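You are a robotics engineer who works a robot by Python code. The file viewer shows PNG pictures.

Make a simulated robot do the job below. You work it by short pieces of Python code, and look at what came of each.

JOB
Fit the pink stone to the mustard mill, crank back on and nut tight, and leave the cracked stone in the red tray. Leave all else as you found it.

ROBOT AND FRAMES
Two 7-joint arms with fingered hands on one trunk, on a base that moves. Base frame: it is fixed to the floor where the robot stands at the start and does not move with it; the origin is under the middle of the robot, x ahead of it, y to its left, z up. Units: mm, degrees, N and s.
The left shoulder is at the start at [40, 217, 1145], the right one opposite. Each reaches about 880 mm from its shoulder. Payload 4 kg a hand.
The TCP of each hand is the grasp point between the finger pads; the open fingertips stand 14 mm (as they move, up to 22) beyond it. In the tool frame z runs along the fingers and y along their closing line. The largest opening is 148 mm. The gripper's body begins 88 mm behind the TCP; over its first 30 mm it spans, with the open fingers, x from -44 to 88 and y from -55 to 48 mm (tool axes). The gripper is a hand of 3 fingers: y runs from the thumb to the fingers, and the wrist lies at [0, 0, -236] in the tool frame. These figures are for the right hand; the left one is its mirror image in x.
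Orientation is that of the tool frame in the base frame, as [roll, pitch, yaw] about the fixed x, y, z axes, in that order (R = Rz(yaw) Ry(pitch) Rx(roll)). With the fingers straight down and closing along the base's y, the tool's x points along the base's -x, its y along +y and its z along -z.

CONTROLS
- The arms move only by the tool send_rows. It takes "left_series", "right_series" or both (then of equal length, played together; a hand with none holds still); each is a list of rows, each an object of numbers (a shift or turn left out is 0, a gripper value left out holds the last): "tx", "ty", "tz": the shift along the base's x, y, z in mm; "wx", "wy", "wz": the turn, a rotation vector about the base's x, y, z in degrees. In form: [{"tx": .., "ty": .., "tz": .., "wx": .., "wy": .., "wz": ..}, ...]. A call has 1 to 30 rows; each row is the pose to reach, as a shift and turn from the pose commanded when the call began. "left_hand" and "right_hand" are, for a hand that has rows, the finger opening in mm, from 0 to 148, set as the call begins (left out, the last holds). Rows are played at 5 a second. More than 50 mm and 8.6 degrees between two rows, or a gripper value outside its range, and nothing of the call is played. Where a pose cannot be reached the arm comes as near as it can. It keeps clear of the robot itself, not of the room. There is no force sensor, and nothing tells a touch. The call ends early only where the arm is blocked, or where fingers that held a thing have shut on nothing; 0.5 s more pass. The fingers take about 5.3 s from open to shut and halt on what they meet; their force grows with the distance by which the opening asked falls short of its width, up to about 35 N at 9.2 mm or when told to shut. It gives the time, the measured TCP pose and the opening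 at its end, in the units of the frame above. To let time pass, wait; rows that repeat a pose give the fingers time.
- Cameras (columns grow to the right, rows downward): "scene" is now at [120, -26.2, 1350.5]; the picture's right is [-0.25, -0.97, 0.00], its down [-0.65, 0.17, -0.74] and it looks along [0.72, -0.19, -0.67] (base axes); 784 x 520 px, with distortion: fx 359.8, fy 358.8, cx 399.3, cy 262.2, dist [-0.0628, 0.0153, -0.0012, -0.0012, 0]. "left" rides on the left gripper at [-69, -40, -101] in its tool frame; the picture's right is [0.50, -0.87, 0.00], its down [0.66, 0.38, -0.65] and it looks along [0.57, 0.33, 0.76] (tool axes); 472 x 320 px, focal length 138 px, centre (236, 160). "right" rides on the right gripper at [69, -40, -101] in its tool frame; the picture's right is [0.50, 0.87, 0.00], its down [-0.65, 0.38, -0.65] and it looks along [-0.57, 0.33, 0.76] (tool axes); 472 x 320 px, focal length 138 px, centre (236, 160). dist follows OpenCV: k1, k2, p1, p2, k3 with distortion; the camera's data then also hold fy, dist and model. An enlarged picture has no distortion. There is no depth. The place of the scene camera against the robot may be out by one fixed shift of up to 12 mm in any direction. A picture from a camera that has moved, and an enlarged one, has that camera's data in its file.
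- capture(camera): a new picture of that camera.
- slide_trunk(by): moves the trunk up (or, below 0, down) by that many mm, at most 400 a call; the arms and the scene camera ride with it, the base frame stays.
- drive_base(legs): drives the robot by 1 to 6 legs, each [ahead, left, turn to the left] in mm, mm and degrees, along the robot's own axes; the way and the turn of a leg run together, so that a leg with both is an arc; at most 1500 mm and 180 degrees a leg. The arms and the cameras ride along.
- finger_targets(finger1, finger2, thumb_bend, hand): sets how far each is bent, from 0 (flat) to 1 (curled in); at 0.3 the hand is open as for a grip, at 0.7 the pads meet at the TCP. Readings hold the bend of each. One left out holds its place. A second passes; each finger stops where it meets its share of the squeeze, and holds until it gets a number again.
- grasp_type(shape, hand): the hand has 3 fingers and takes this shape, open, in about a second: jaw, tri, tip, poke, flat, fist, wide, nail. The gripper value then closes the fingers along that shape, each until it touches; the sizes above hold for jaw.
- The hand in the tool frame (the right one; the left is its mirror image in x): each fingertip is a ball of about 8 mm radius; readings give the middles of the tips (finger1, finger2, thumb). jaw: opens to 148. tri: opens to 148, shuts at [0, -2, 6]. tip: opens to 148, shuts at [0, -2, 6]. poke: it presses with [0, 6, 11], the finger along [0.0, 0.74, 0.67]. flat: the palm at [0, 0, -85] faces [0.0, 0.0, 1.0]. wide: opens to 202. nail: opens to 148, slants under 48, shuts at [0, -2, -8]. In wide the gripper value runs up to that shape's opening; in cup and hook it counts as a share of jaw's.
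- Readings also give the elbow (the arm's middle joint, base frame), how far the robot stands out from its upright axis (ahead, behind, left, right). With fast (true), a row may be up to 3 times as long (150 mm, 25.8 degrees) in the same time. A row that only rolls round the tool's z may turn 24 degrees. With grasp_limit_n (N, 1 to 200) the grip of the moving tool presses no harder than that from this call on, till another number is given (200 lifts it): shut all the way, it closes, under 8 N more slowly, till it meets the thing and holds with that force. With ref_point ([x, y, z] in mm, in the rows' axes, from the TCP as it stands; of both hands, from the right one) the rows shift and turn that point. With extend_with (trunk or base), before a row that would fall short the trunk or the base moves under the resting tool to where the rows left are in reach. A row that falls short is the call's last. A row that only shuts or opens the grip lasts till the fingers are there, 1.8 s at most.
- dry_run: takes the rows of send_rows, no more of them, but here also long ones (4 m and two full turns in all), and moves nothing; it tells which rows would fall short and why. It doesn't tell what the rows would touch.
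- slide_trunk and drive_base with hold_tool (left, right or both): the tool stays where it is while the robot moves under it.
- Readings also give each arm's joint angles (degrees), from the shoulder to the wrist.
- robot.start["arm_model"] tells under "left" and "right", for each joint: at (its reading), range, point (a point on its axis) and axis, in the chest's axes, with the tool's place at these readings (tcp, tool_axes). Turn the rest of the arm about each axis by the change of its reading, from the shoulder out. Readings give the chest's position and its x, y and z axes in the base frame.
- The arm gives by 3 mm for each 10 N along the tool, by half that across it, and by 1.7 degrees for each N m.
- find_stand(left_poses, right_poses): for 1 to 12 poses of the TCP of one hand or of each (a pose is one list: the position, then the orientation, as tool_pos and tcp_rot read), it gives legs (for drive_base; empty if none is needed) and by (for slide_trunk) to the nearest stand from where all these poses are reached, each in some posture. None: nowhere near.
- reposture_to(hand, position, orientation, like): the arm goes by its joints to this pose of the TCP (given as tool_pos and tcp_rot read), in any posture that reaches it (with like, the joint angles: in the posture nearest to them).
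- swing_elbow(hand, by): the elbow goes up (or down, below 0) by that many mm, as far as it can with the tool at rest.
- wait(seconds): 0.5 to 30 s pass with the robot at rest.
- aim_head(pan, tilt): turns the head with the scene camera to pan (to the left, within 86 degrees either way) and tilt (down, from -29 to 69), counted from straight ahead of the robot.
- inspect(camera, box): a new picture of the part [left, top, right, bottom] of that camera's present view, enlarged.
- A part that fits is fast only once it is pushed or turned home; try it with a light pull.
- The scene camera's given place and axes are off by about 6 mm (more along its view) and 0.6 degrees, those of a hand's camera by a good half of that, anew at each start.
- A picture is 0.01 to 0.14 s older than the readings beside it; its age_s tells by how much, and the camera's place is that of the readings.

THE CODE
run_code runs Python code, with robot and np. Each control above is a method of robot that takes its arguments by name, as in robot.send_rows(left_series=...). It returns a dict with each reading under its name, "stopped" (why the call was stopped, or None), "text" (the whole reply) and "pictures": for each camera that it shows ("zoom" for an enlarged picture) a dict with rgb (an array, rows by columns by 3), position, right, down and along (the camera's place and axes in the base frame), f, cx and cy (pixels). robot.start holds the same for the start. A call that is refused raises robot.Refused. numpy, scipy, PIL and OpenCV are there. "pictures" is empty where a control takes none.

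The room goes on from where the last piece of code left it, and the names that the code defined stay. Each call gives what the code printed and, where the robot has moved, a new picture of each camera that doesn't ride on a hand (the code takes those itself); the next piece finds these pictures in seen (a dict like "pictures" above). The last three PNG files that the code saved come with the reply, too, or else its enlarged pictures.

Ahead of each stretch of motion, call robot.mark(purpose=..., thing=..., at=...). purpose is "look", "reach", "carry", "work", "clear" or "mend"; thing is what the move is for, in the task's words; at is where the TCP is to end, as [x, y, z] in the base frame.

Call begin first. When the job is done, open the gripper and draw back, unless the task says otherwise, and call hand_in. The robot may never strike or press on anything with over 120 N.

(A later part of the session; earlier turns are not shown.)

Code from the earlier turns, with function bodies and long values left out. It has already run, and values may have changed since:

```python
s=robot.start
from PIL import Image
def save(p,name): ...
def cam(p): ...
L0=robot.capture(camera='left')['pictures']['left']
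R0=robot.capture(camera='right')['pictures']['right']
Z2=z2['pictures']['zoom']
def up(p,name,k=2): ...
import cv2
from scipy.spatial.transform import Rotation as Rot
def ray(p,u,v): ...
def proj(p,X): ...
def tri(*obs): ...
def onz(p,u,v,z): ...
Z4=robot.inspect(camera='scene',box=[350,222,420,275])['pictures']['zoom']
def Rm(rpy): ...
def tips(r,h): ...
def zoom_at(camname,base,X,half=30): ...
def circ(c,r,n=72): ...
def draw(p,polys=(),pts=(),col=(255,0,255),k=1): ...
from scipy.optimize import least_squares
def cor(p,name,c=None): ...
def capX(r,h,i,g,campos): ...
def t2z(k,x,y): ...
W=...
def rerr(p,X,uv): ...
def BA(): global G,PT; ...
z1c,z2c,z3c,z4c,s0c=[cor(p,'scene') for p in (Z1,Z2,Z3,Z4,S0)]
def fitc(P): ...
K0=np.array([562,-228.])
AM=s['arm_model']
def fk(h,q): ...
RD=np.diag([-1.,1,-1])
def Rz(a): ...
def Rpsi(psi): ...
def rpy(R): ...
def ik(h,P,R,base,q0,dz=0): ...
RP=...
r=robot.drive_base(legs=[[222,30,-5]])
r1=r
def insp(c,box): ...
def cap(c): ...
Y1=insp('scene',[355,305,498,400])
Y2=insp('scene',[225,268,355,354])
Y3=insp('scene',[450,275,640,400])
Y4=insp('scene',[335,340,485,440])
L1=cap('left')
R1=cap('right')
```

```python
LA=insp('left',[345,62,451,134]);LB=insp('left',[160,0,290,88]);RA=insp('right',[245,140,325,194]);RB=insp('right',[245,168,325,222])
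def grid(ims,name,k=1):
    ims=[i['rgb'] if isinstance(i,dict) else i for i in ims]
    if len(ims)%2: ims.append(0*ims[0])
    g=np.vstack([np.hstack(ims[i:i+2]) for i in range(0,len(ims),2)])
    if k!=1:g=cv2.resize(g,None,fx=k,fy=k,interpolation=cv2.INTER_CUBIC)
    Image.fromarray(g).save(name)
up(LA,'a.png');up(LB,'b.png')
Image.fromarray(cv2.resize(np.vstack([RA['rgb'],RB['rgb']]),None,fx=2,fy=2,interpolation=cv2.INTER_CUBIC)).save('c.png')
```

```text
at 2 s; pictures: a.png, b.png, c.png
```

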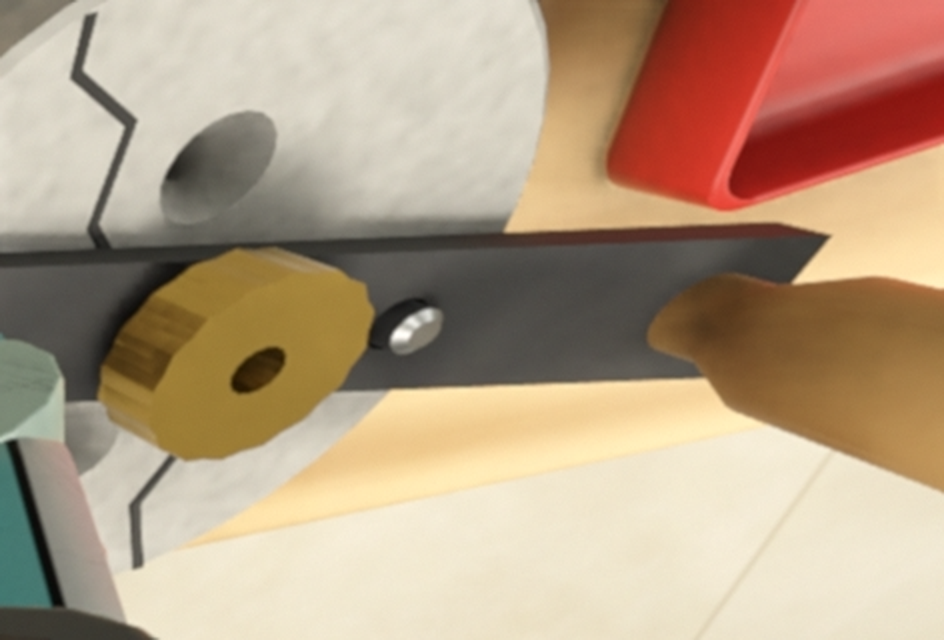

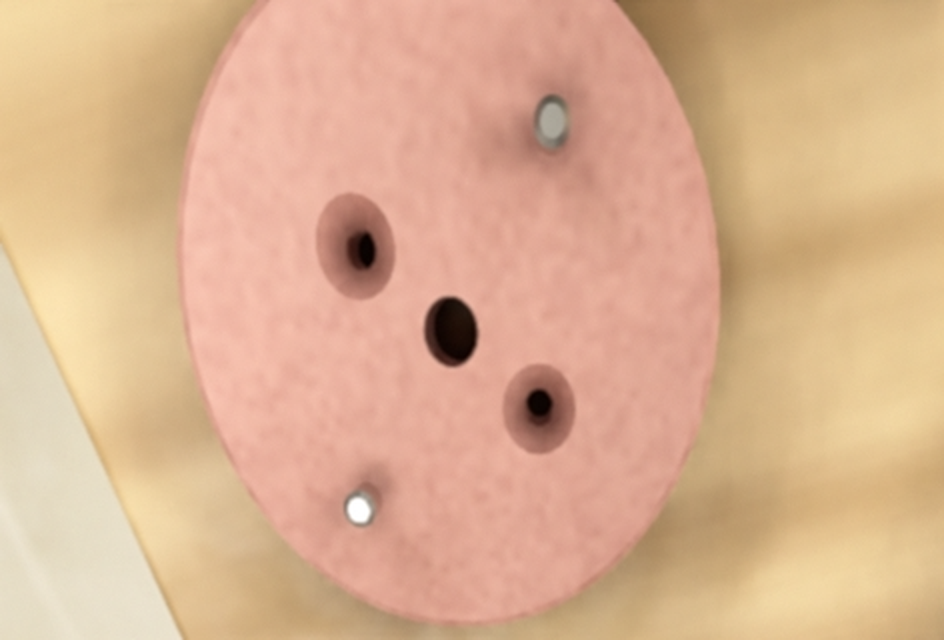

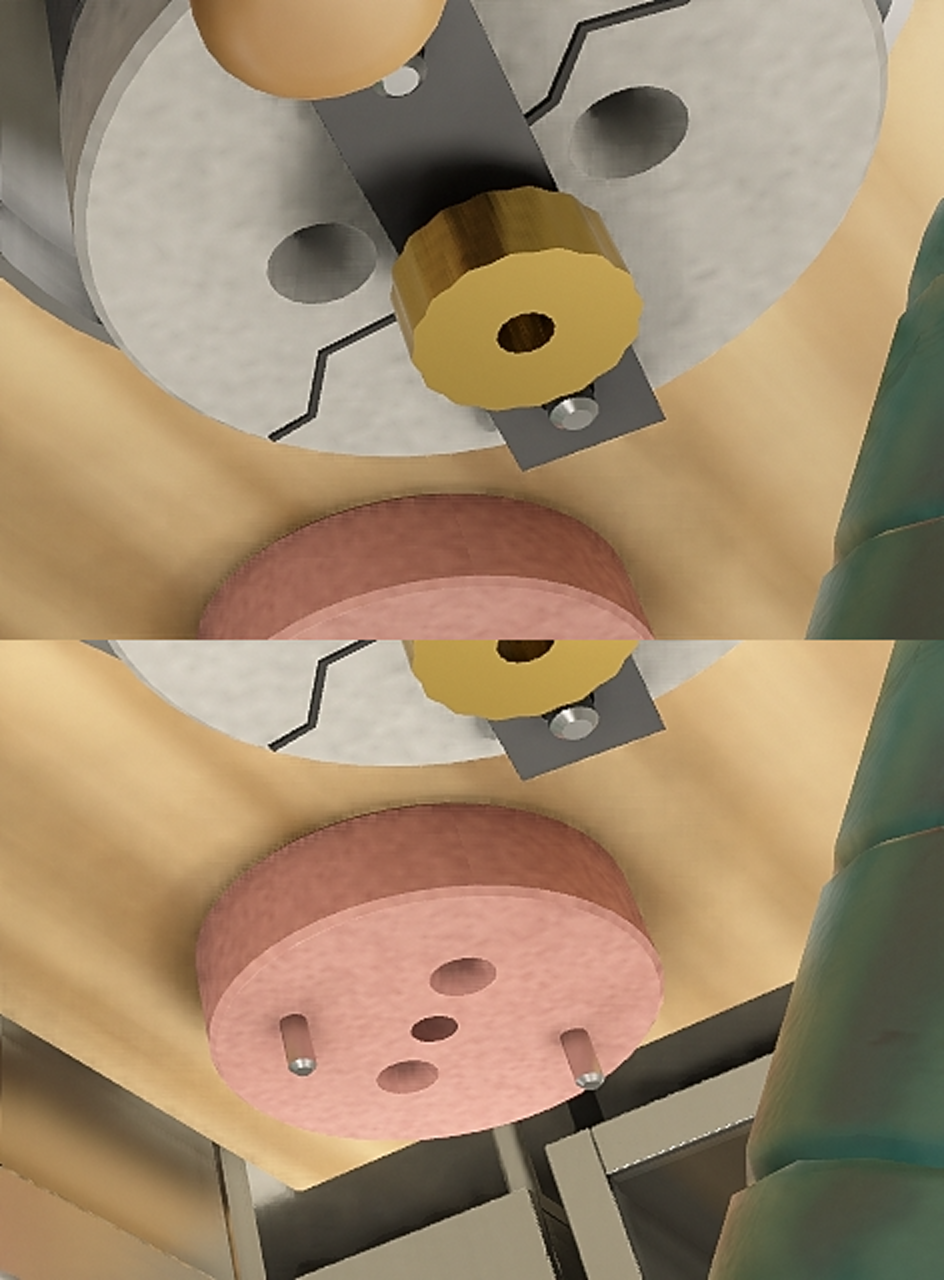

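```python
W['nut']=[('scene',Z4,378,162),('scene',Y1,293,140),('left',LA,258/2,370/2),('right',RA,526/2,332/2)]
W['pinR']+=[('scene',Y1,447,205),('left',LA,418/2,331/2),('right',RA,402/2,80/2)]
W['pinL']=[('scene',Z4,173,181),('scene',Y1,139,148),('right',RA,575/2,415/2)]
W['barFar']+=[('left',LA,831/2,235/2)]
W['barNear']+=[('scene',Y1,710,310)]
W['barNearB']+=[('scene',Y1,703,331)]
W['barLF']=[('scene',Z4,123,151),('scene',Y1,96,112),('right',RA,523/2,471/2)]
W['barLN']=[('scene',Z4,72,231),('scene',Y1,71,186),('right',RA,666/2,419/2)]
W['pinkpinN']+=[('scene',Y2,235,245),('left',LB,358/2,510/2),('right',RB,591/2,(1082-640)/2)]
W['pinkpinF']=[('scene',Z2,482,130),('scene',Y2,488,113),('left',LB,552/2,121/2),('right',RB,302/2,(1069-640)/2)]
W['pinkC']=[('scene',Z2,364,216),('scene',Y2,375.5,211),('left',LB,451/2,331/2),('right',RB,435/2,(1028-640)/2)]
W['crT1']=[('scene',Y1,204,69),('left',LA,77/2,75/2),('right',RA,312/2,415/2),('scene',Z4,290,127)]
W['crT2']=[('scene',Y1,341,353),('left',LA,135/2,504/2),('scene',Z4,418,448)]
BA()
save(Y3,'a.png');save(Y4,'b.png')
```

```text
{'scene': array([ 8.81,  1.73, -7.34, -0.6 ,  0.79, -0.22]), 'left': array([-1.59,  3.05, -3.03, -0.31,  0.48,  0.04]), 'right': array([ 2.02,  3.1 ,  5.12, -0.19,  0.3 , -0.  ])} [ -3.63 -20.41   7.45] rms 0.6190794966452662
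corner [602.84 203.86 820.96] [1.34 1.35 2.46] [0.8, 0.4, 1.4]
pinR [ 589.19 -179.57  926.57] [0.81 0.6  1.29] [0.5, 0.4, 0.1, 0.3, 0.8]
barFar [ 562.42 -245.61  920.9 ] [1.03 0.73 1.38] [0.3, 0.9, 0.4]
barNear [ 540.92 -232.02  920.7 ] [1.1  0.7  1.57] [0.6, 0.3, 0.2]
barNearB [ 541.17 -232.02  910.96] [1.1  0.7  1.54] [0.1, 0.2, 0.2]
pinkpinN [792.14  56.96 867.15] [0.97 0.73 1.7 ] [0.4, 0.1, 0.1, 0.2, 0.6]
cr1 [ 548.93 -134.6   896.75] [1.49 0.77 2.28] [1.6, 1.0]
cr2 [ 547.71 -144.05  887.59] [1.4  0.75 1.77] [0.3, 0.3]
cr3 [ 547.57 -139.68  881.05] [1.38 0.76 1.77] [0.2, 0.2]
nut [ 611.45 -144.32  942.55] [0.78 0.57 1.24] [0.1, 0.2, 0.3, 0.5]
pinL [ 633.79 -108.95  926.96] [0.93 0.64 1.42] [0.5, 0.3, 0.4]
barLF [ 652.99 -102.33  921.52] [0.97 0.64 1.41] [0.1, 0.2, 0.1]
barLN [631.29 -88.65 921.69] [0.93 0.64 1.41] [0.2, 0.4, 0.2]
pinkpinF [820.74 -21.95 867.16] [0.99 0.68 1.69] [0.2, 0.3, 0.0, 0.4]
pinkC [806.35  17.65 851.61] [1.04 0.71 1.76] [0.1, 0.1, 0.4, 0.6]
crT1 [ 664.81 -138.12  911.6 ] [0.76 0.6  1.29] [0.1, 0.2, 0.3, 0.2]
crT2 [ 566.29 -140.6   911.73] [0.94 0.62 1.43] [0.2, 0.1, 0.1]
at 2 s; pictures: a.png, b.png
```

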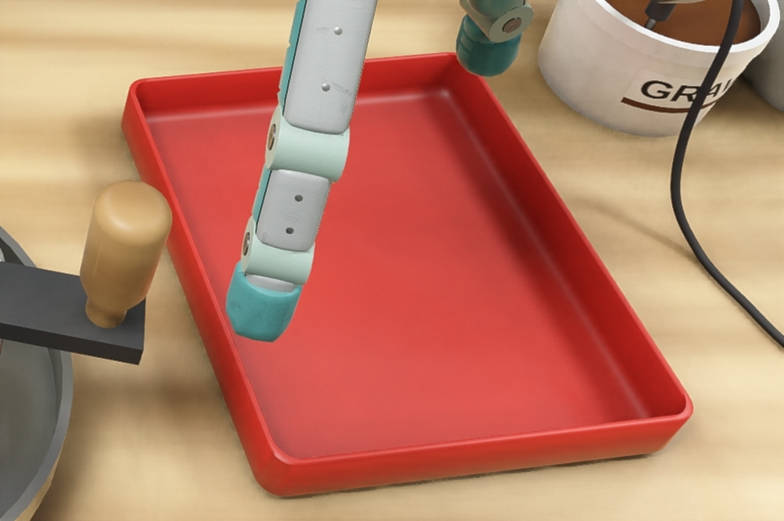

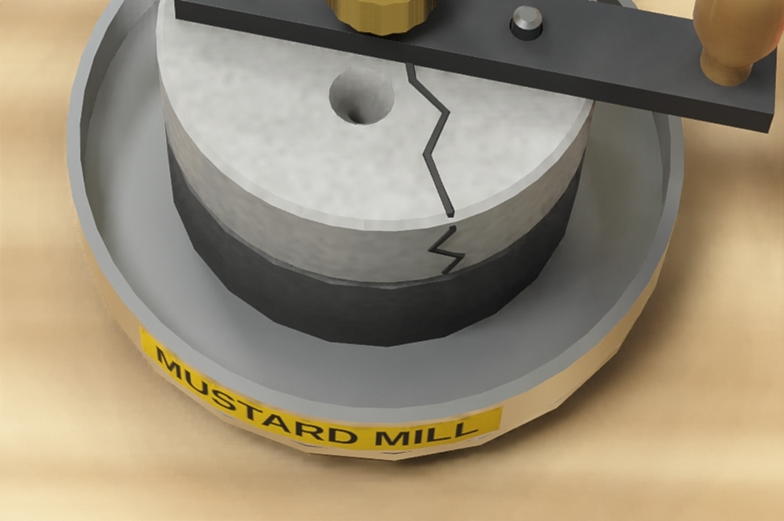

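```python
from scipy.interpolate import CubicSpline, BSpline
def psi_of(R):
    M=R@RD.T;return np.degrees(np.arctan2(M[1,0],M[0,0]))
# commanded pose as tracked: position, unwrapped yaw psi, tilt (rotation vector, base frame)
CMD={}
def sync(r,h,near=0):
    R=Rm(r[h+'_tcp_rot']);ps=psi_of(R);ps+=360*round((near-ps)/360)
    CMD[h]=dict(p=np.array(r[h+'_tool_pos'],float),psi=ps,tilt=Rot.from_matrix(R@Rpsi(ps).T).as_rotvec(degrees=True))
sync(r1,'left');sync(r1,'right')
def Rof(c): return Rot.from_rotvec(c['tilt'],degrees=True).as_matrix()@Rpsi(c['psi'])
def prof(n,ramp=.25):
    t=(np.arange(n)+.5)/n;v=np.minimum(1,np.minimum(t,1-t)/ramp) if ramp>0 else np.ones(n);return np.cumsum(v)/v.sum()
def path(h,to,n,psi=None,via=(),tilt=None,ramp=.25,rot=(0,1),start=None):
    c=start or CMD[h];P=np.array([c['p'],*via,to],float);k=min(2,len(P)-1)
    kn=np.r_[[0]*k,np.linspace(0,1,len(P)-k+1),[1]*k];Q=BSpline(kn,P,k)(np.linspace(0,1,600))
    a=np.r_[0,np.cumsum(np.linalg.norm(np.diff(Q,axis=0),axis=1)+1e-9)];a/=a[-1]
    psi=c['psi'] if psi is None else psi;tilt=c['tilt'] if tilt is None else np.array(tilt,float);out=[]
    for u in prof(n,ramp):
        w=float(np.clip((u-rot[0])/(rot[1]-rot[0]),0,1))
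        out.append(dict(p=np.array([np.interp(u,a,Q[:,i]) for i in range(3)]),psi=c['psi']+(psi-c['psi'])*w,tilt=c['tilt']+(tilt-c['tilt'])*w))
    return out
def rows(h,ps):
    c=CMD[h];R0_=Rof(c);out=[]
    for q in ps:
        d=q['p']-c['p'];w=Rot.from_matrix(Rof(q)@R0_.T).as_rotvec(degrees=True);dp=q['psi']-c['psi']
        if abs(dp)>170 and np.sign(w[2])!=np.sign(dp):
            n=np.linalg.norm(w);w=w/n*(n-360)
        out.append(dict(zip(['tx','ty','tz','wx','wy','wz'],[round(float(x),3) for x in (*d,*w)])))
    return out
LOG=[]
def show(r,hs=('left','right')):
    print('t',r['time'],'stopped',r['stopped'],'chest',r['chest position'])
    for h in hs:
        R=Rm(r[h+'_tcp_rot']);ps=psi_of(R)
        print(h,'pos',r[h+'_tool_pos'],'cmd',CMD[h]['p'],'psi %.1f cmd %.1f'%(ps,CMD[h]['psi']),'tilt',Rot.from_matrix(R@Rpsi(ps).T).as_rotvec(degrees=True)[:2],'gap',r[h+'_finger_gap'],'\n   q',r[h+'_joint angles'],'elbow',r[h+'_elbow'],'\n   tips',r[h+'_fingertips'],'tip circle',fitc(tips(r,h))[:2],'z',tips(r,h)[:,2])
def go(left=None,right=None,dry=False,**kw):
    global r
    a={}
    if left:a['left_series']=rows('left',left)
    if right:a['right_series']=rows('right',right)
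    if dry:
        print(robot.dry_run(**a)['text']);return
    r=robot.send_rows(**a,**kw);LOG.append(r)
    if left:CMD['left']=left[-1]
    if right:CMD['right']=right[-1]
    show(r,[h for h,x in (('left',left),('right',right)) if x])
    if r['stopped']:print(r['text'])
    return r
def hold(h,n): return [dict(CMD[h]) for _ in range(n)]
C=np.array([611.5,-144.3]);BASE=(221.5,20.8,-5.2)
print(ik('left',[*C,940],Rpsi(-130),BASE,np.array(r1['left_joint angles'])))
pl_=path('left',[*C,985],20,psi=-125,via=[[640,-100,1050]],tilt=[0,0,0],ramp=.2)
pr_=path('right',[560,-395,1030],12,psi=58,tilt=[0,0,0]);pr_+= [pr_[-1]]*8
go(pl_,pr_,dry=True)
```

```text
(array([  99.,   -6.,  -95.,   90., -112.,  101., -151.]), np.float64(0.0), array([ 624.,  134., 1201.]))
every row is in reach
left fingertips at the last pose, as now bent (base frame): [[603.0, -225.0, 979.0], [685.0, -109.0, 979.0], [543.0, -96.0, 980.0]]
right fingertips at the last pose, as now bent (base frame): [[487.0, -432.0, 1025.0], [562.0, -312.0, 1025.0], [629.0, -437.0, 1025.0]]
at 2 s; pictures: scene
```

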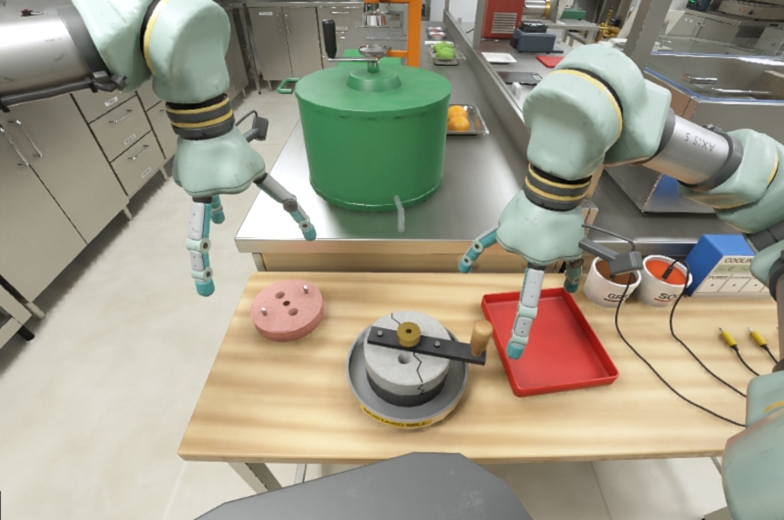

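```python
pl_=path('left',[*C,975],20,psi=-132,via=[[630,-115,1055]],tilt=[0,0,0],ramp=.2)
robot.mark(purpose='reach',thing='nut of the mustard mill',at=[*C,941])
go(pl_,pr_,left_hand=54,right_hand=54)
r2=r
L2=cap('left');R2=cap('right');grid([L2,R2],'a.png')
Y5=insp('scene',[330,270,498,385]);save(Y5,'b.png')
```

```text
t 7.5 stopped None chest [226.7, 17.5, 1144.2]
left pos [609.7, -143.5, 975.3] cmd [ 611.5 -144.3  975. ] psi -132.0 cmd -132.0 tilt [ 0.07 -0.07] gap 53.7 
   q [107.4, -5.8, -97.6, 90.5, -102.3, 97.0, -152.8] elbow [619.0, 134.6, 1251.6] 
   tips [[-30.2, 18.3, 5.3], [30.4, 17.1, 6.0], [-0.2, -34.9, 6.7]] tip circle (array([ 609.64, -143.77]), np.float64(35.03200074612485)) z [969.95 969.35 968.6 ]
right pos [558.4, -394.1, 1030.6] cmd [ 560. -395. 1030.] psi 57.9 cmd 58.0 tilt [0.02 0.22] gap 54.5 
   q [106.2, 73.2, -84.3, 118.8, -125.6, 134.9, 24.8] elbow [340.8, -548.0, 1185.3] 
   tips [[31.4, 16.9, 5.2], [-30.0, 17.0, 5.8], [-0.4, -34.0, 5.5]] tip circle (array([ 557.42, -394.29]), np.float64(34.72903433081521)) z [1025.51 1024.81 1024.98]
at 8 s; pictures: scene, a.png, b.png
```

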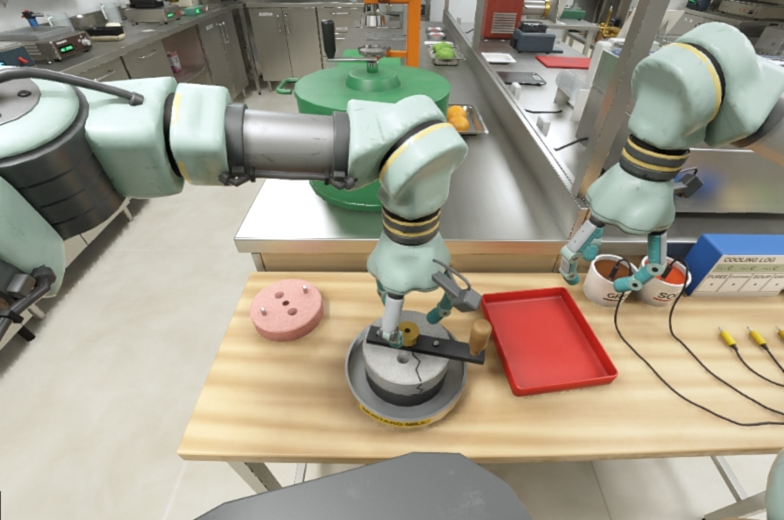

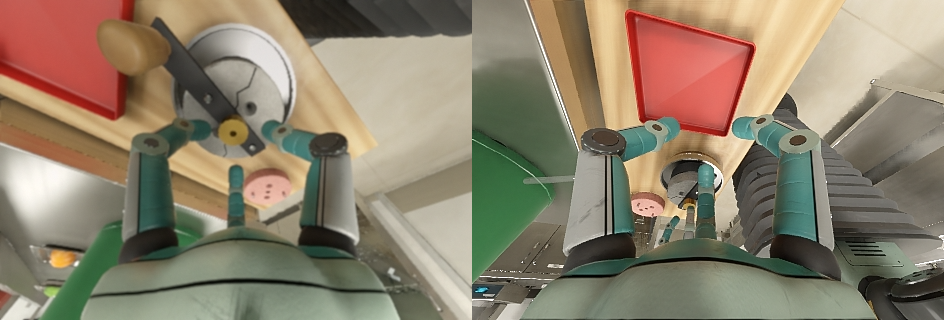

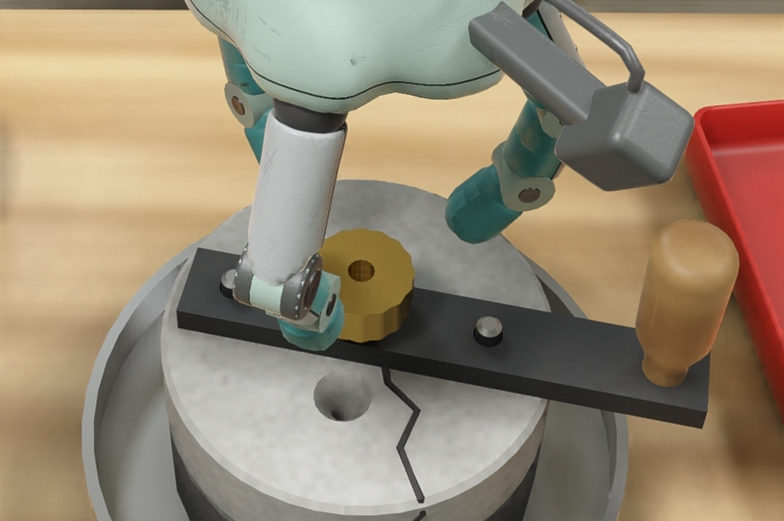

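```python
def totool(r,h,X): return (np.array(X)-r[h+'_tool_pos'])@Rm(r[h+'_tcp_rot'])
def thumbplane(r,p,u,v,w):
    o,d=ray(cor(p,'right'),u,v);R=Rm(r['right_tcp_rot']);o=totool(r,'right',o);d=d@R
    return o+d*(w-o[0])/d[0]
print('54: mid',thumbplane(r2,R2,131,141,10),'edge',thumbplane(r2,R2,107,143,9),'dist',thumbplane(r2,R2,184,128,8))
print('148: mid',thumbplane(s,R0,112,135,10),'edge',thumbplane(s,R0,87,137,9),'dist',thumbplane(s,R0,126,101,8))
LC=insp('left',[180,85,298,165])
def chk(p,c,polys=(),pts=(),name='a.png',k=2): Image.fromarray(draw(cor(p,c),polys,pts,k=k)).save(name)
chk(LC,'left',[circ(PT['nut'],17),circ(PT['nut']-[0,0,15],17)],[PT[n] for n in ['nut','pinL','pinR','barLF','barLN','crT1']])
chk(Y5,'scene',[circ(PT['nut'],17),circ(PT['nut']-[0,0,15],17)],[PT[n] for n in ['nut','pinL','pinR','barLF','barLN']]+list(tips(r2,'left')),'b.png',1)
```

```text
54: mid [ 10.   -57.57 -46.23] edge [  9.   -63.84 -51.22] dist [  8.   -41.47 -15.5 ]
148: mid [ 10.   -66.75 -46.71] edge [  9.   -72.57 -51.71] dist [  8.   -78.31 -14.39]
at 8 s; pictures: a.png, b.png
```

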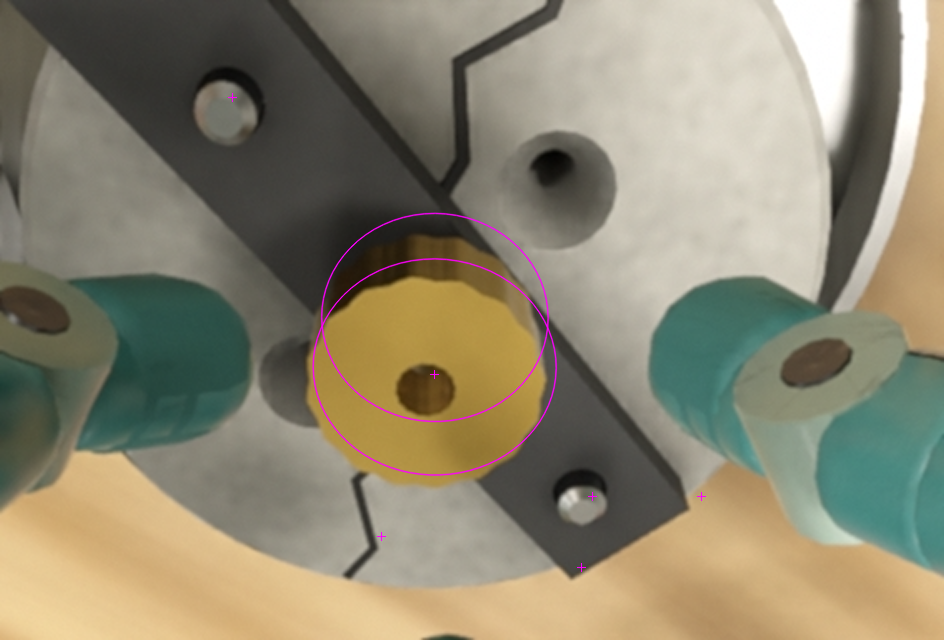

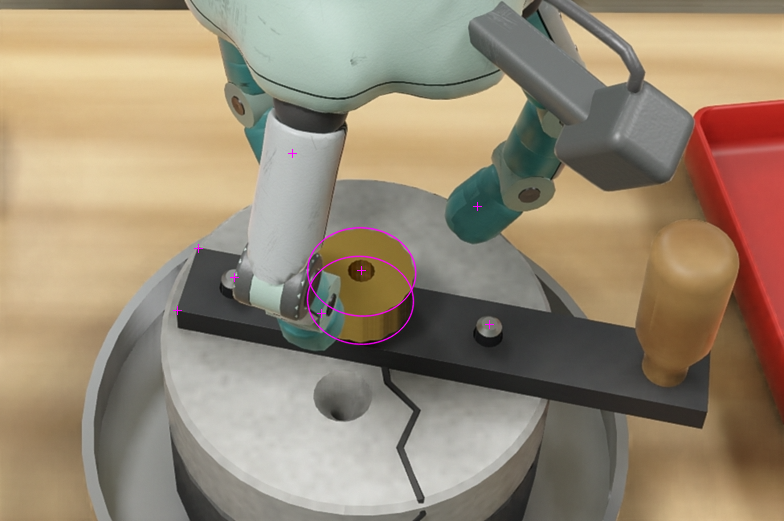

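```python
for n,uv in dict(nut=(426,389),pinR=(226,117),pinL=(581,508),barLF=(571,579),barLN=(689,509),crT1=(373,548)).items(): W[n].append(('left',LC,uv[0]/2,uv[1]/2))
BA()
RC=insp('right',[150,160,250,228]);chk(RC,'right',[],[PT[n] for n in PT if n!='corner']+list(tips(r2,'left')))
```

```text
{'scene': array([ 7.85,  2.42, -6.13, -0.48,  0.91, -0.24]), 'left': array([-1.41,  2.97, -2.38,  0.06,  0.52,  0.02]), 'right': array([ 2.18,  2.8 ,  5.57, -0.27,  0.1 ,  0.03])} [ -3.88 -20.48   7.81] rms 0.6909836398141256
corner [604.17 202.53 820.58] [1.19 1.38 2.53] [0.9, 0.5, 1.8]
pinR [ 590.53 -180.12  926.08] [0.63 0.5  1.31] [0.7, 0.4, 0.1, 0.2, 1.4, 0.7]
barFar [ 563.74 -246.33  920.42] [0.89 0.66 1.4 ] [0.3, 0.7, 0.4]
barNear [ 541.97 -232.57  920.33] [1.01 0.67 1.56] [0.5, 0.3, 0.2]
barNearB [ 542.23 -232.6   910.62] [1.03 0.66 1.54] [0.2, 0.2, 0.3]
pinkpinN [793.29  55.74 867.12] [0.84 0.63 1.69] [0.3, 0.5, 0.3, 0.1, 0.6]
cr1 [ 549.95 -135.26  896.53] [1.44 0.71 2.27] [1.6, 1.0]
cr2 [ 548.75 -144.73  887.39] [1.33 0.69 1.79] [0.2, 0.2]
cr3 [ 548.63 -140.37  880.85] [1.32 0.69 1.81] [0.2, 0.2]
nut [ 612.65 -144.88  942.17] [0.63 0.46 1.27] [0.2, 0.2, 0.4, 1.0, 0.4]
pinL [ 634.92 -109.7   926.69] [0.86 0.57 1.49] [0.6, 0.5, 0.7, 0.7]
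barLF [ 654.13 -103.12  921.22] [0.91 0.56 1.47] [0.1, 0.3, 0.4, 0.6]
barLN [632.61 -89.41 921.24] [0.89 0.55 1.49] [0.2, 0.2, 0.7, 0.7]
pinkpinF [821.85 -23.01 867.03] [0.88 0.58 1.7 ] [0.3, 0.3, 0.0, 0.3]
pinkC [807.51  16.53 851.45] [0.92 0.62 1.75] [0.1, 0.1, 0.5, 0.5]
crT1 [ 665.99 -138.87  911.34] [0.63 0.47 1.32] [0.1, 0.3, 0.6, 0.1, 0.4]
crT2 [ 567.7  -141.34  911.01] [0.71 0.55 1.4 ] [0.0, 0.0, 0.1]
at 8 s; pictures: a.png
```

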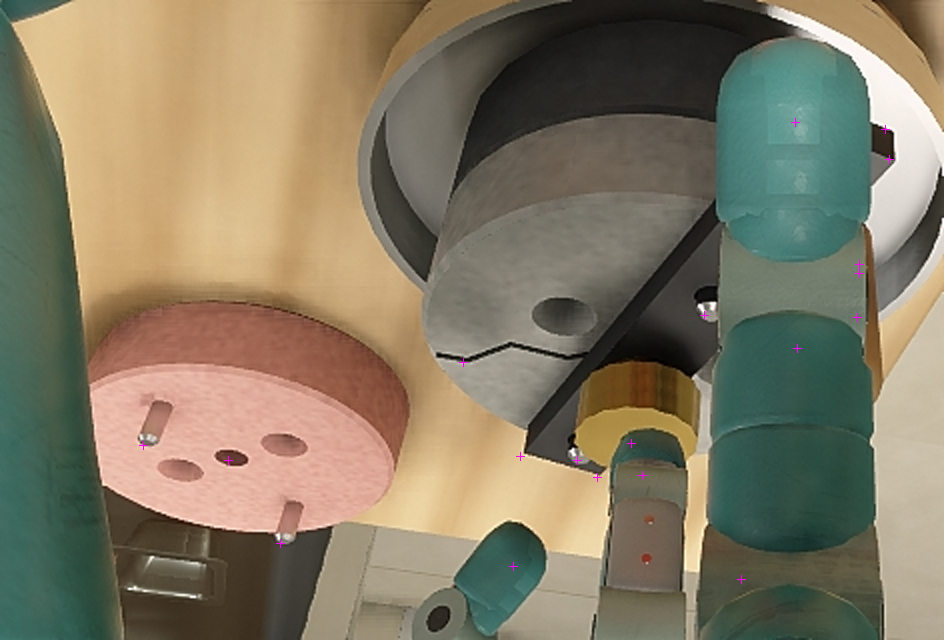

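```python
sync(r2,'left',-132);sync(r2,'right',58)
C=np.array([612.7,-145.0])
go(path('left',[*C,941],5,psi=-143,tilt=[0,0,0]),left_hand=46)
go(hold('left',2),left_hand=0)
r3=r
L3=insp('left',[150,95,322,211]);Y6=insp('scene',[335,310,485,440]);up(L3,'a.png');save(Y6,'b.png')
```

```text
t 8.9 stopped None chest [226.8, 17.4, 1144.2]
left pos [612.9, -143.5, 941.7] cmd [ 612.7 -145.   941. ] psi -142.8 cmd -143.0 tilt [-0.08  0.44] gap 46.7 
   q [104.4, -6.3, -100.3, 90.6, -103.4, 93.5, -161.8] elbow [625.7, 132.1, 1227.7] 
   tips [[-28.1, 16.5, 4.9], [26.9, 15.0, 5.7], [-0.5, -31.3, 6.7]] tip circle (array([ 612.2 , -144.33]), np.float64(31.570447989402588)) z [936.94 935.76 935.11]
t 10.5 stopped None chest [226.9, 17.9, 1144.1]
left pos [613.6, -143.2, 939.8] cmd [ 612.7 -145.   941. ] psi -142.8 cmd -143.0 tilt [-0.08  0.44] gap 29.7 
   q [104.2, -6.3, -100.4, 90.6, -103.4, 93.4, -161.8] elbow [625.5, 135.4, 1228.2] 
   tips [[-20.6, 10.5, 5.1], [17.9, 9.7, 5.2], [-0.1, -19.3, 4.8]] tip circle (array([ 613.36, -145.46]), np.float64(21.018290845547273)) z [934.81 934.44 935.07]
at 11 s; pictures: scene, a.png, b.png
```

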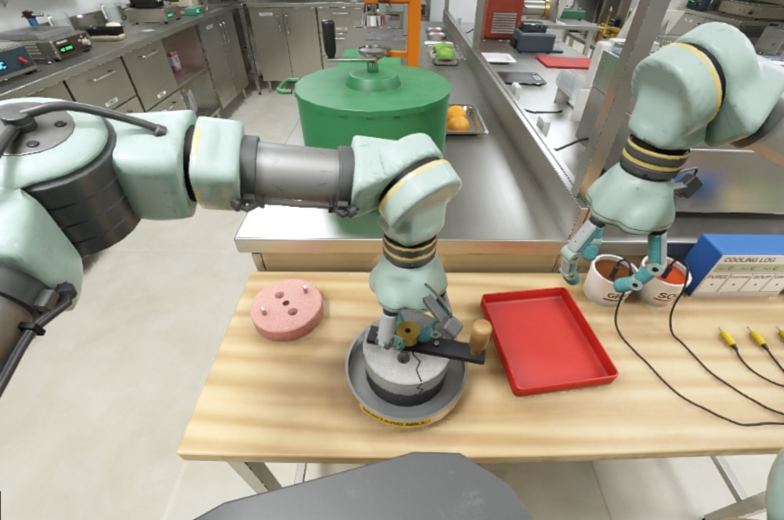

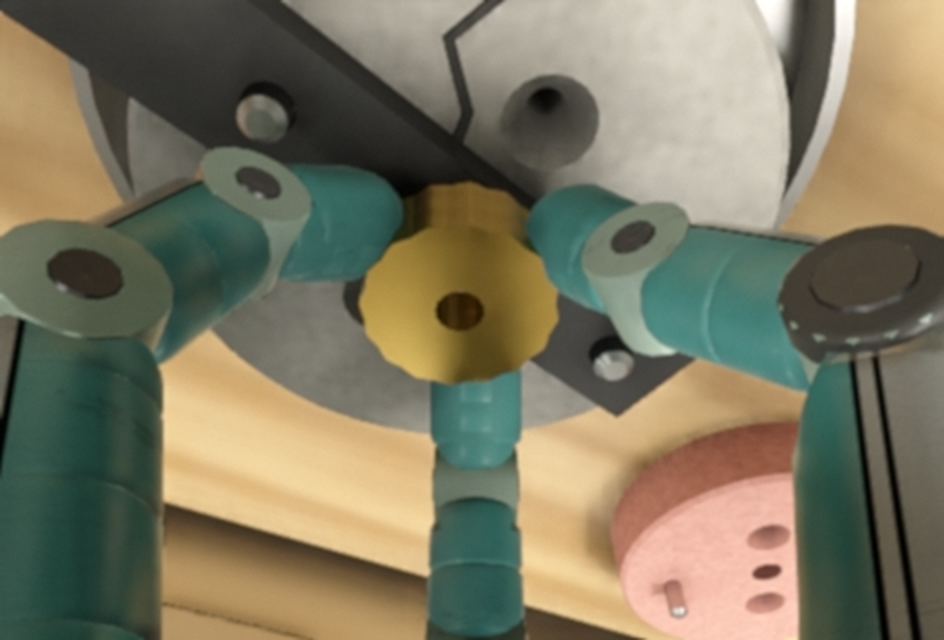

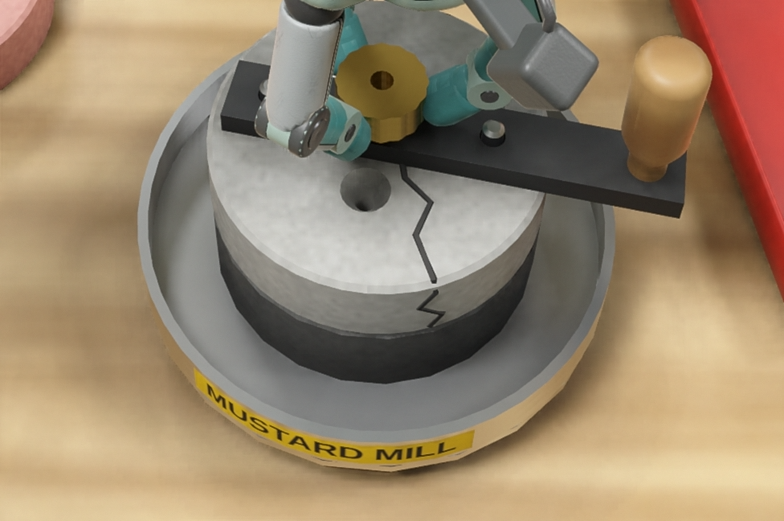

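```python
robot.mark(purpose='work',thing='nut: unscrew it',at=[*C,942])
go(path('left',CMD['left']['p']+[-0.2,-1.2,0.7],8,psi=-43))
r4=r
L4=insp('left',[150,95,322,211]);Y7=insp('scene',[335,310,485,440]);up(L4,'a.png');save(Y7,'b.png')
```

```text
t 12.9 stopped None chest [229.0, 14.4, 1143.5]
left pos [615.1, -152.0, 940.0] cmd [ 612.5 -146.2  941.7] psi -42.9 cmd -43.0 tilt [-0.71 -0.03] gap 28.5 
   q [98.4, -5.7, -93.3, 90.6, -114.0, 102.3, -64.0] elbow [631.4, 133.3, 1196.3] 
   tips [[-13.7, 11.2, 2.9], [25.9, 2.1, 5.7], [0.2, -16.7, 4.2]] tip circle (array([ 613.43, -146.05]), np.float64(20.602473257266034)) z [937.12 934.06 935.94]
at 13 s; pictures: scene, a.png, b.png
```

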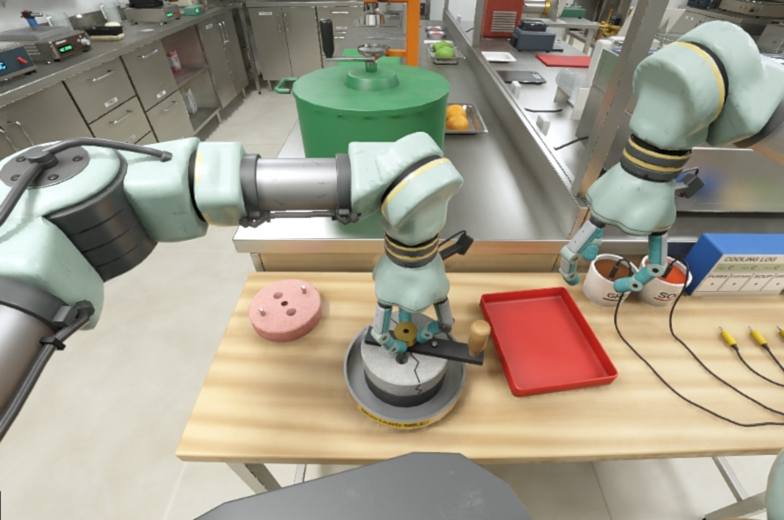

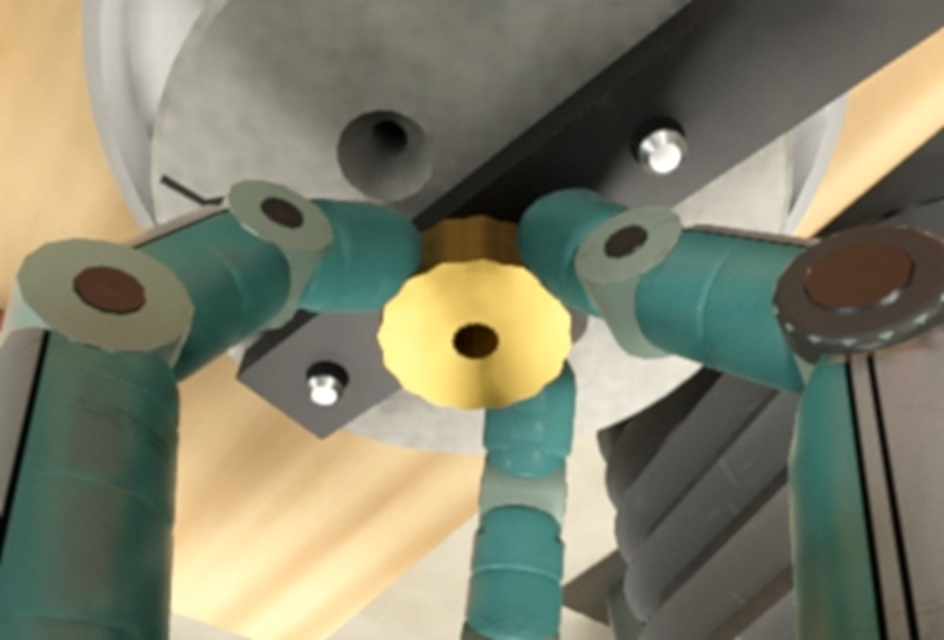

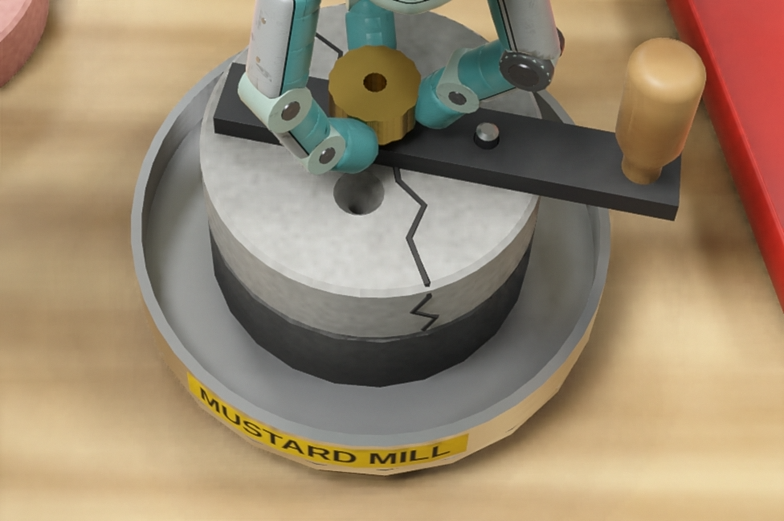

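```python
print(r4['robot x, y, heading'],r3['robot x, y, heading'],r4['chest axes'],r3['chest axes'],Y6['position'],Y7['position'],r4['right_tool_pos'],r3['right_tool_pos'])
def blob(p,u,v,rad,dark=True):
    g=p['rgb'].astype(float)[...,0];y,x=np.mgrid[:g.shape[0],:g.shape[1]]
    m=((x-u)**2+(y-v)**2)<rad**2;ring=m&(((x-u)**2+(y-v)**2)>(rad-2)**2);bg=np.median(g[ring])
    k=(m&(np.abs(g-bg)>0.12*bg)).astype(np.uint8)
    n,lab,st,cen=cv2.connectedComponentsWithStats(k);pts=np.argwhere(np.isin(lab,[i for i in range(1,n) if st[i,4]>6]))[:,::-1]
    M=cv2.moments(cv2.convexHull(pts.astype(np.int32)));return M['m10']/M['m00']+.5,M['m01']/M['m00']+.5
for Y,L,a,b,pa,pb in [(Y6,L3,(381,80),(230,155),(493,127.5),(262/2,118/2)),(Y7,L4,(373,82),(238,170),(487,131),(665/2,156/2))]:
    ua=blob(Y,*a,20);ub=blob(L,*b,20)
    print(ua,ub,'nut',tri((cor(Y,'scene'),*ua),(cor(L,'left'),*ub)),'pin',tri((cor(Y,'scene'),*pa),(cor(L,'left'),*pb)))
RC2=insp('right',[175,175,255,229]);up(RC2,'a.png')
Y8=insp('scene',[375,312,445,359]);save(Y8,'b.png')
```

```text
[221.4, 20.9, -5.2] [221.4, 20.9, -5.2] [[0.9962, -0.0864, -0.0054], [0.0864, 0.9962, 0.0051], [0.0049, -0.0056, 1.0]] [[0.9963, -0.0863, -0.004], [0.0863, 0.9963, 0.002], [0.0038, -0.0023, 1.0]] [ 339.3  -17.2 1350.1] [ 340.7  -21.5 1349.7] [559.1, -394.8, 1030.1] [558.5, -393.8, 1030.7]
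(385.5534458509142, 76.83136427566807) (228.50862944162438, 157.91810490693737) nut (array([ 612.03, -145.83,  943.77]), [0.3, 0.3]) pin (array([ 588.71, -179.57,  927.97]), [0.6, 0.6])
(375.0933147632312, 82.53853296193128) (239.89982728842833, 175.20034542314335) nut (array([ 611.87, -144.65,  942.8 ]), [0.4, 0.4]) pin (array([ 590.15, -180.45,  925.15]), [0.6, 0.6])
at 13 s; pictures: a.png, b.png
```

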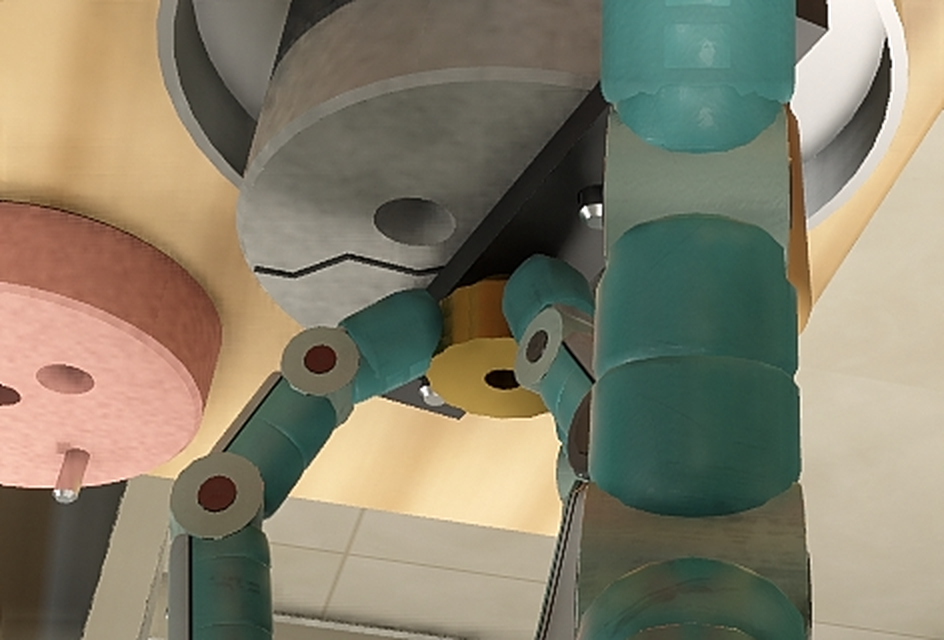

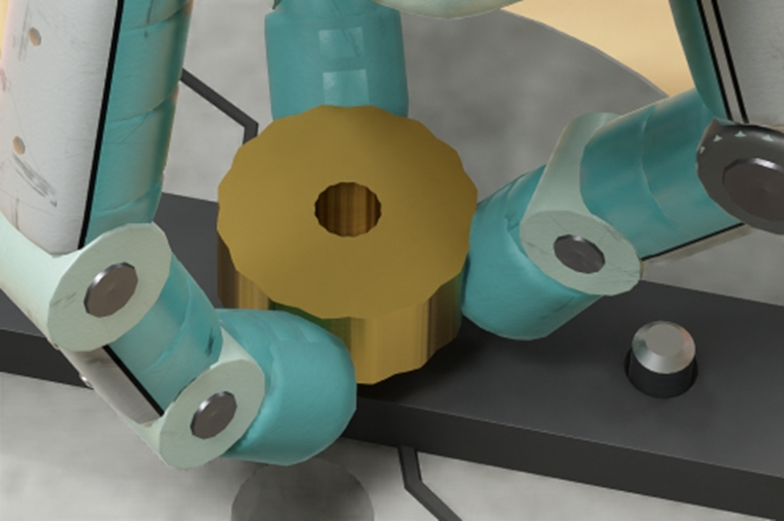

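```python
def rise(Y,nut,pin,ref='pinR'):
    y=cor(Y,'scene');d=proj(y,PT[ref])[0]-pin;uv=np.array(nut)+d
    o,dd=ray(y,*uv);t=(PT['nut'][:2]-o[:2])@dd[:2]/(dd[:2]@dd[:2]);return o+t*dd-PT['nut']
print(rise(Y1,(293,140),(447,205)),rise(Y6,(381.5,80),(493,127.5)),rise(Y7,(373.5,82),(487,131)),rise(Y8,(348,209),(664,340)))
```

```text
[0.11 0.26 0.09] [0.06 0.15 0.24] [0.25 0.61 1.15] [ 0.11  0.25 -0.22]
at 13 s; pictures: none, as the robot has not moved
```

```python
def ortho(p,c,z,half,res=0.1):
    n=int(2*half/res);a=(np.arange(n)+.5)*res-half
    X=np.stack(np.broadcast_arrays(c[0]-a[:,None],c[1]-a[None,:],z),-1).reshape(-1,3)
    uv=(proj(p,X)-.5).reshape(n,n,2).astype(np.float32)
    return cv2.remap(p['rgb'],uv[...,0],uv[...,1],cv2.INTER_CUBIC)
def edge(im):
    g=cv2.GaussianBlur(np.log(im.astype(np.float32)+20),(0,0),1.5)
    return np.sqrt((cv2.Sobel(g,cv2.CV_32F,1,0)**2+cv2.Sobel(g,cv2.CV_32F,0,1)**2).sum(2))
def match(pa,pb,c,z,half,sr=6,res=.1):
    A=edge(ortho(pa,c,z,half,res));B=edge(ortho(pb,c,z,half+sr,res))
    m=cv2.matchTemplate(B,A,cv2.TM_CCOEFF_NORMED);_,v,_,l=cv2.minMaxLoc(m)
    return np.array([sr-l[1]*res,sr-l[0]*res]),round(v,2)
y1c=cor(Y1,'scene');t=[]
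for Y in [Y1,Y6,Y7,Y8]:
    y=cor(Y,'scene');a=match(y1c,y,PT['nut'],942.2,7);b=match(y1c,y,PT['pinR'],926,7)
    print(a,b,a[0]-b[0]);t.append(ortho(y,PT['nut'][:2]+b[0],942.2,22))
grid(t,'a.png')
```

```text
(array([0., 0.]), 1.0) (array([0., 0.]), 1.0) [0. 0.]
(array([-0.1,  0.1]), 0.9) (array([-0.1,  0.1]), 0.89) [0. 0.]
(array([0.2, 0. ]), 0.89) (array([-0.1,  0.1]), 0.9) [ 0.3 -0.1]
(array([0.3, 0.1]), 0.84) (array([0.1, 0. ]), 0.91) [0.2 0.1]
at 13 s; pictures: a.png
```

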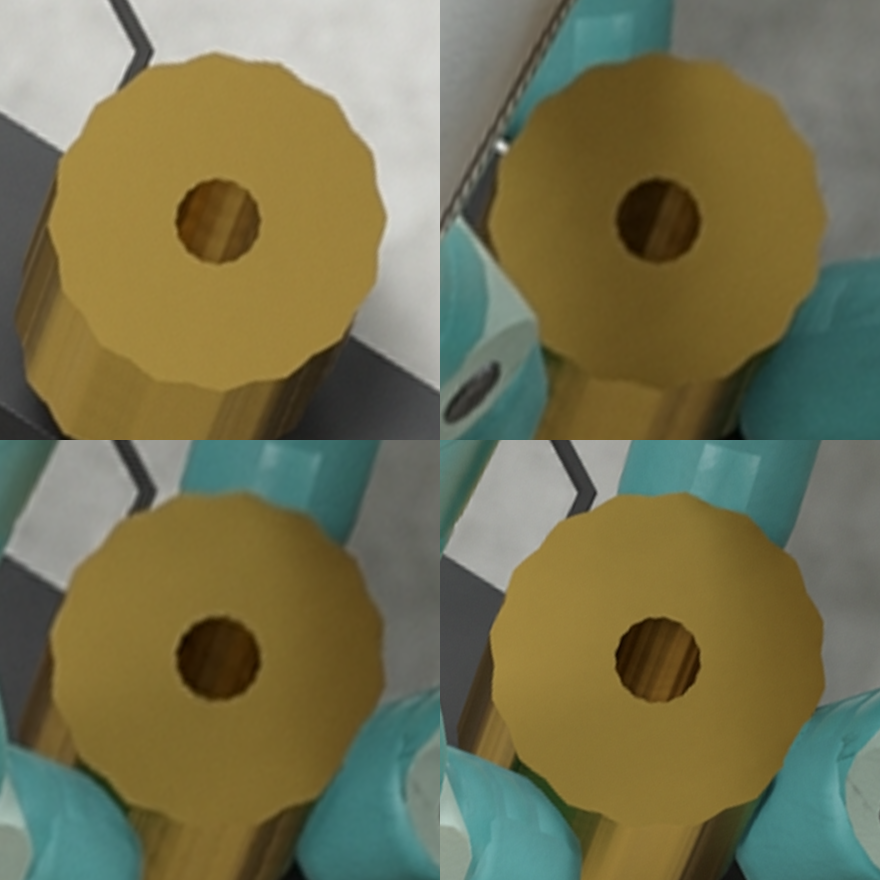

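```python
go(path('left',[612.6,-145.3,942.3],13,psi=183,ramp=.2),grasp_limit_n=15)
def nutlook():
    global YN,LN
    YN=insp('scene',[365,305,455,365]);LN=insp('left',[150,95,322,211]);y=cor(YN,'scene')
    a=match(y1c,y,PT['nut'],942.2,7,8);b=match(y1c,y,PT['pinR'],926,7);c=match(y1c,y,PT['pinL'],926,7);print('nut',a,'pins',b,c)
    save(YN,'a.png');up(LN,'b.png')
nutlook()
```

```text
t 16.2 stopped None chest [223.4, 17.6, 1146.0]
left pos [608.1, -143.5, 942.0] cmd [ 612.6 -145.3  942.3] psi -177.2 cmd 183.0 tilt [0.47 0.72] gap 28.6 
   q [84.1, -7.0, -76.8, 90.5, -143.0, 131.2, 146.3] elbow [630.4, 128.7, 1113.8] 
   tips [[-15.3, 13.5, 3.8], [27.6, 1.1, 4.5], [-0.5, -19.5, 5.4]] tip circle (array([ 612.99, -145.92]), np.float64(22.83323761063821)) z [938.27 937.15 936.78]
nut (array([ 0.8, -6.5]), 0.31) pins (array([0. , 0.1]), 0.21) (array([-4.5,  1.7]), 0.27)
at 16 s; pictures: scene, a.png, b.png
```

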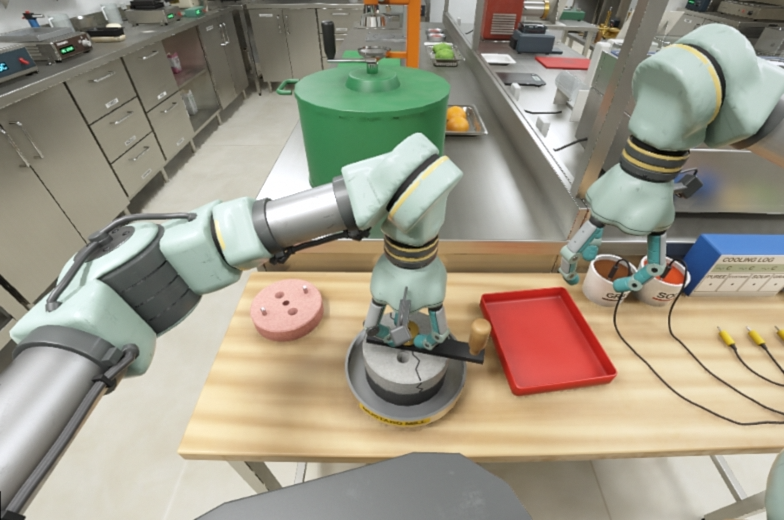

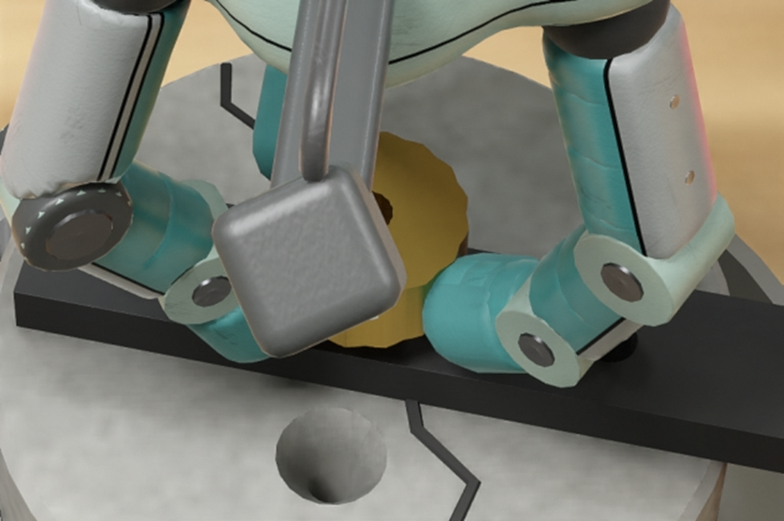

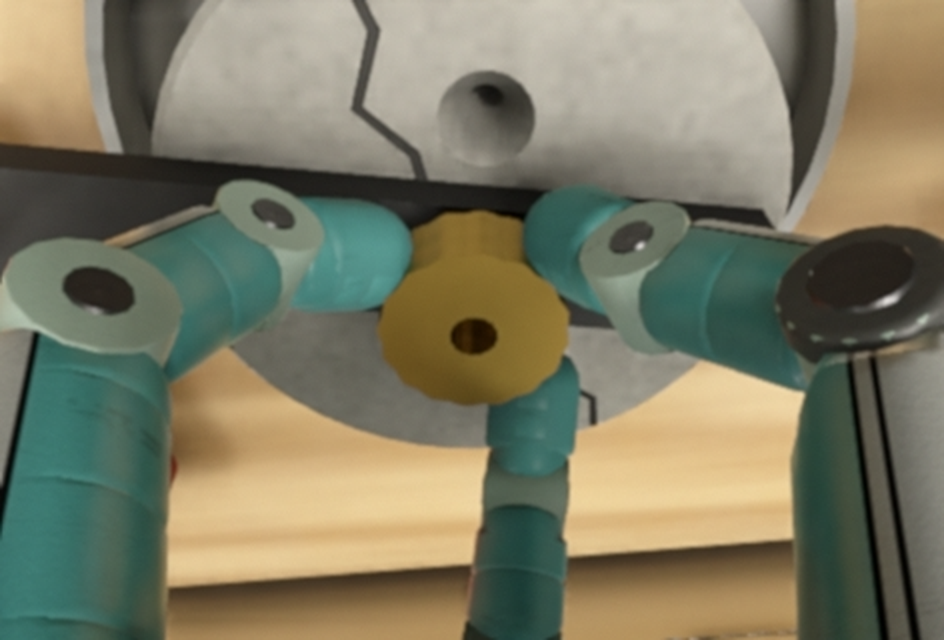

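```python
r5=r;LN5=LN
go(path('left',[612.6,-145.3,946],3,psi=201))
nutlook()
```

```text
t 17.4 stopped None chest [223.8, 17.2, 1146.0]
left pos [607.5, -144.7, 941.6] cmd [ 612.6 -145.3  946. ] psi -159.2 cmd 201.0 tilt [0.44 0.81] gap 27.9 
   q [82.6, -7.5, -74.7, 90.5, -147.1, 135.0, 161.5] elbow [628.3, 126.8, 1108.8] 
   tips [[-16.0, 12.6, 4.3], [26.0, -3.3, 4.5], [-0.1, -18.5, 5.0]] tip circle (array([ 612.94, -146.31]), np.float64(22.48763651402321)) z [937.31 936.87 936.83]
nut (array([ 0.8, -0.2]), 0.87) pins (array([0. , 0.1]), 0.66) (array([-3.,  3.]), 0.25)
at 17 s; pictures: scene, a.png, b.png
```

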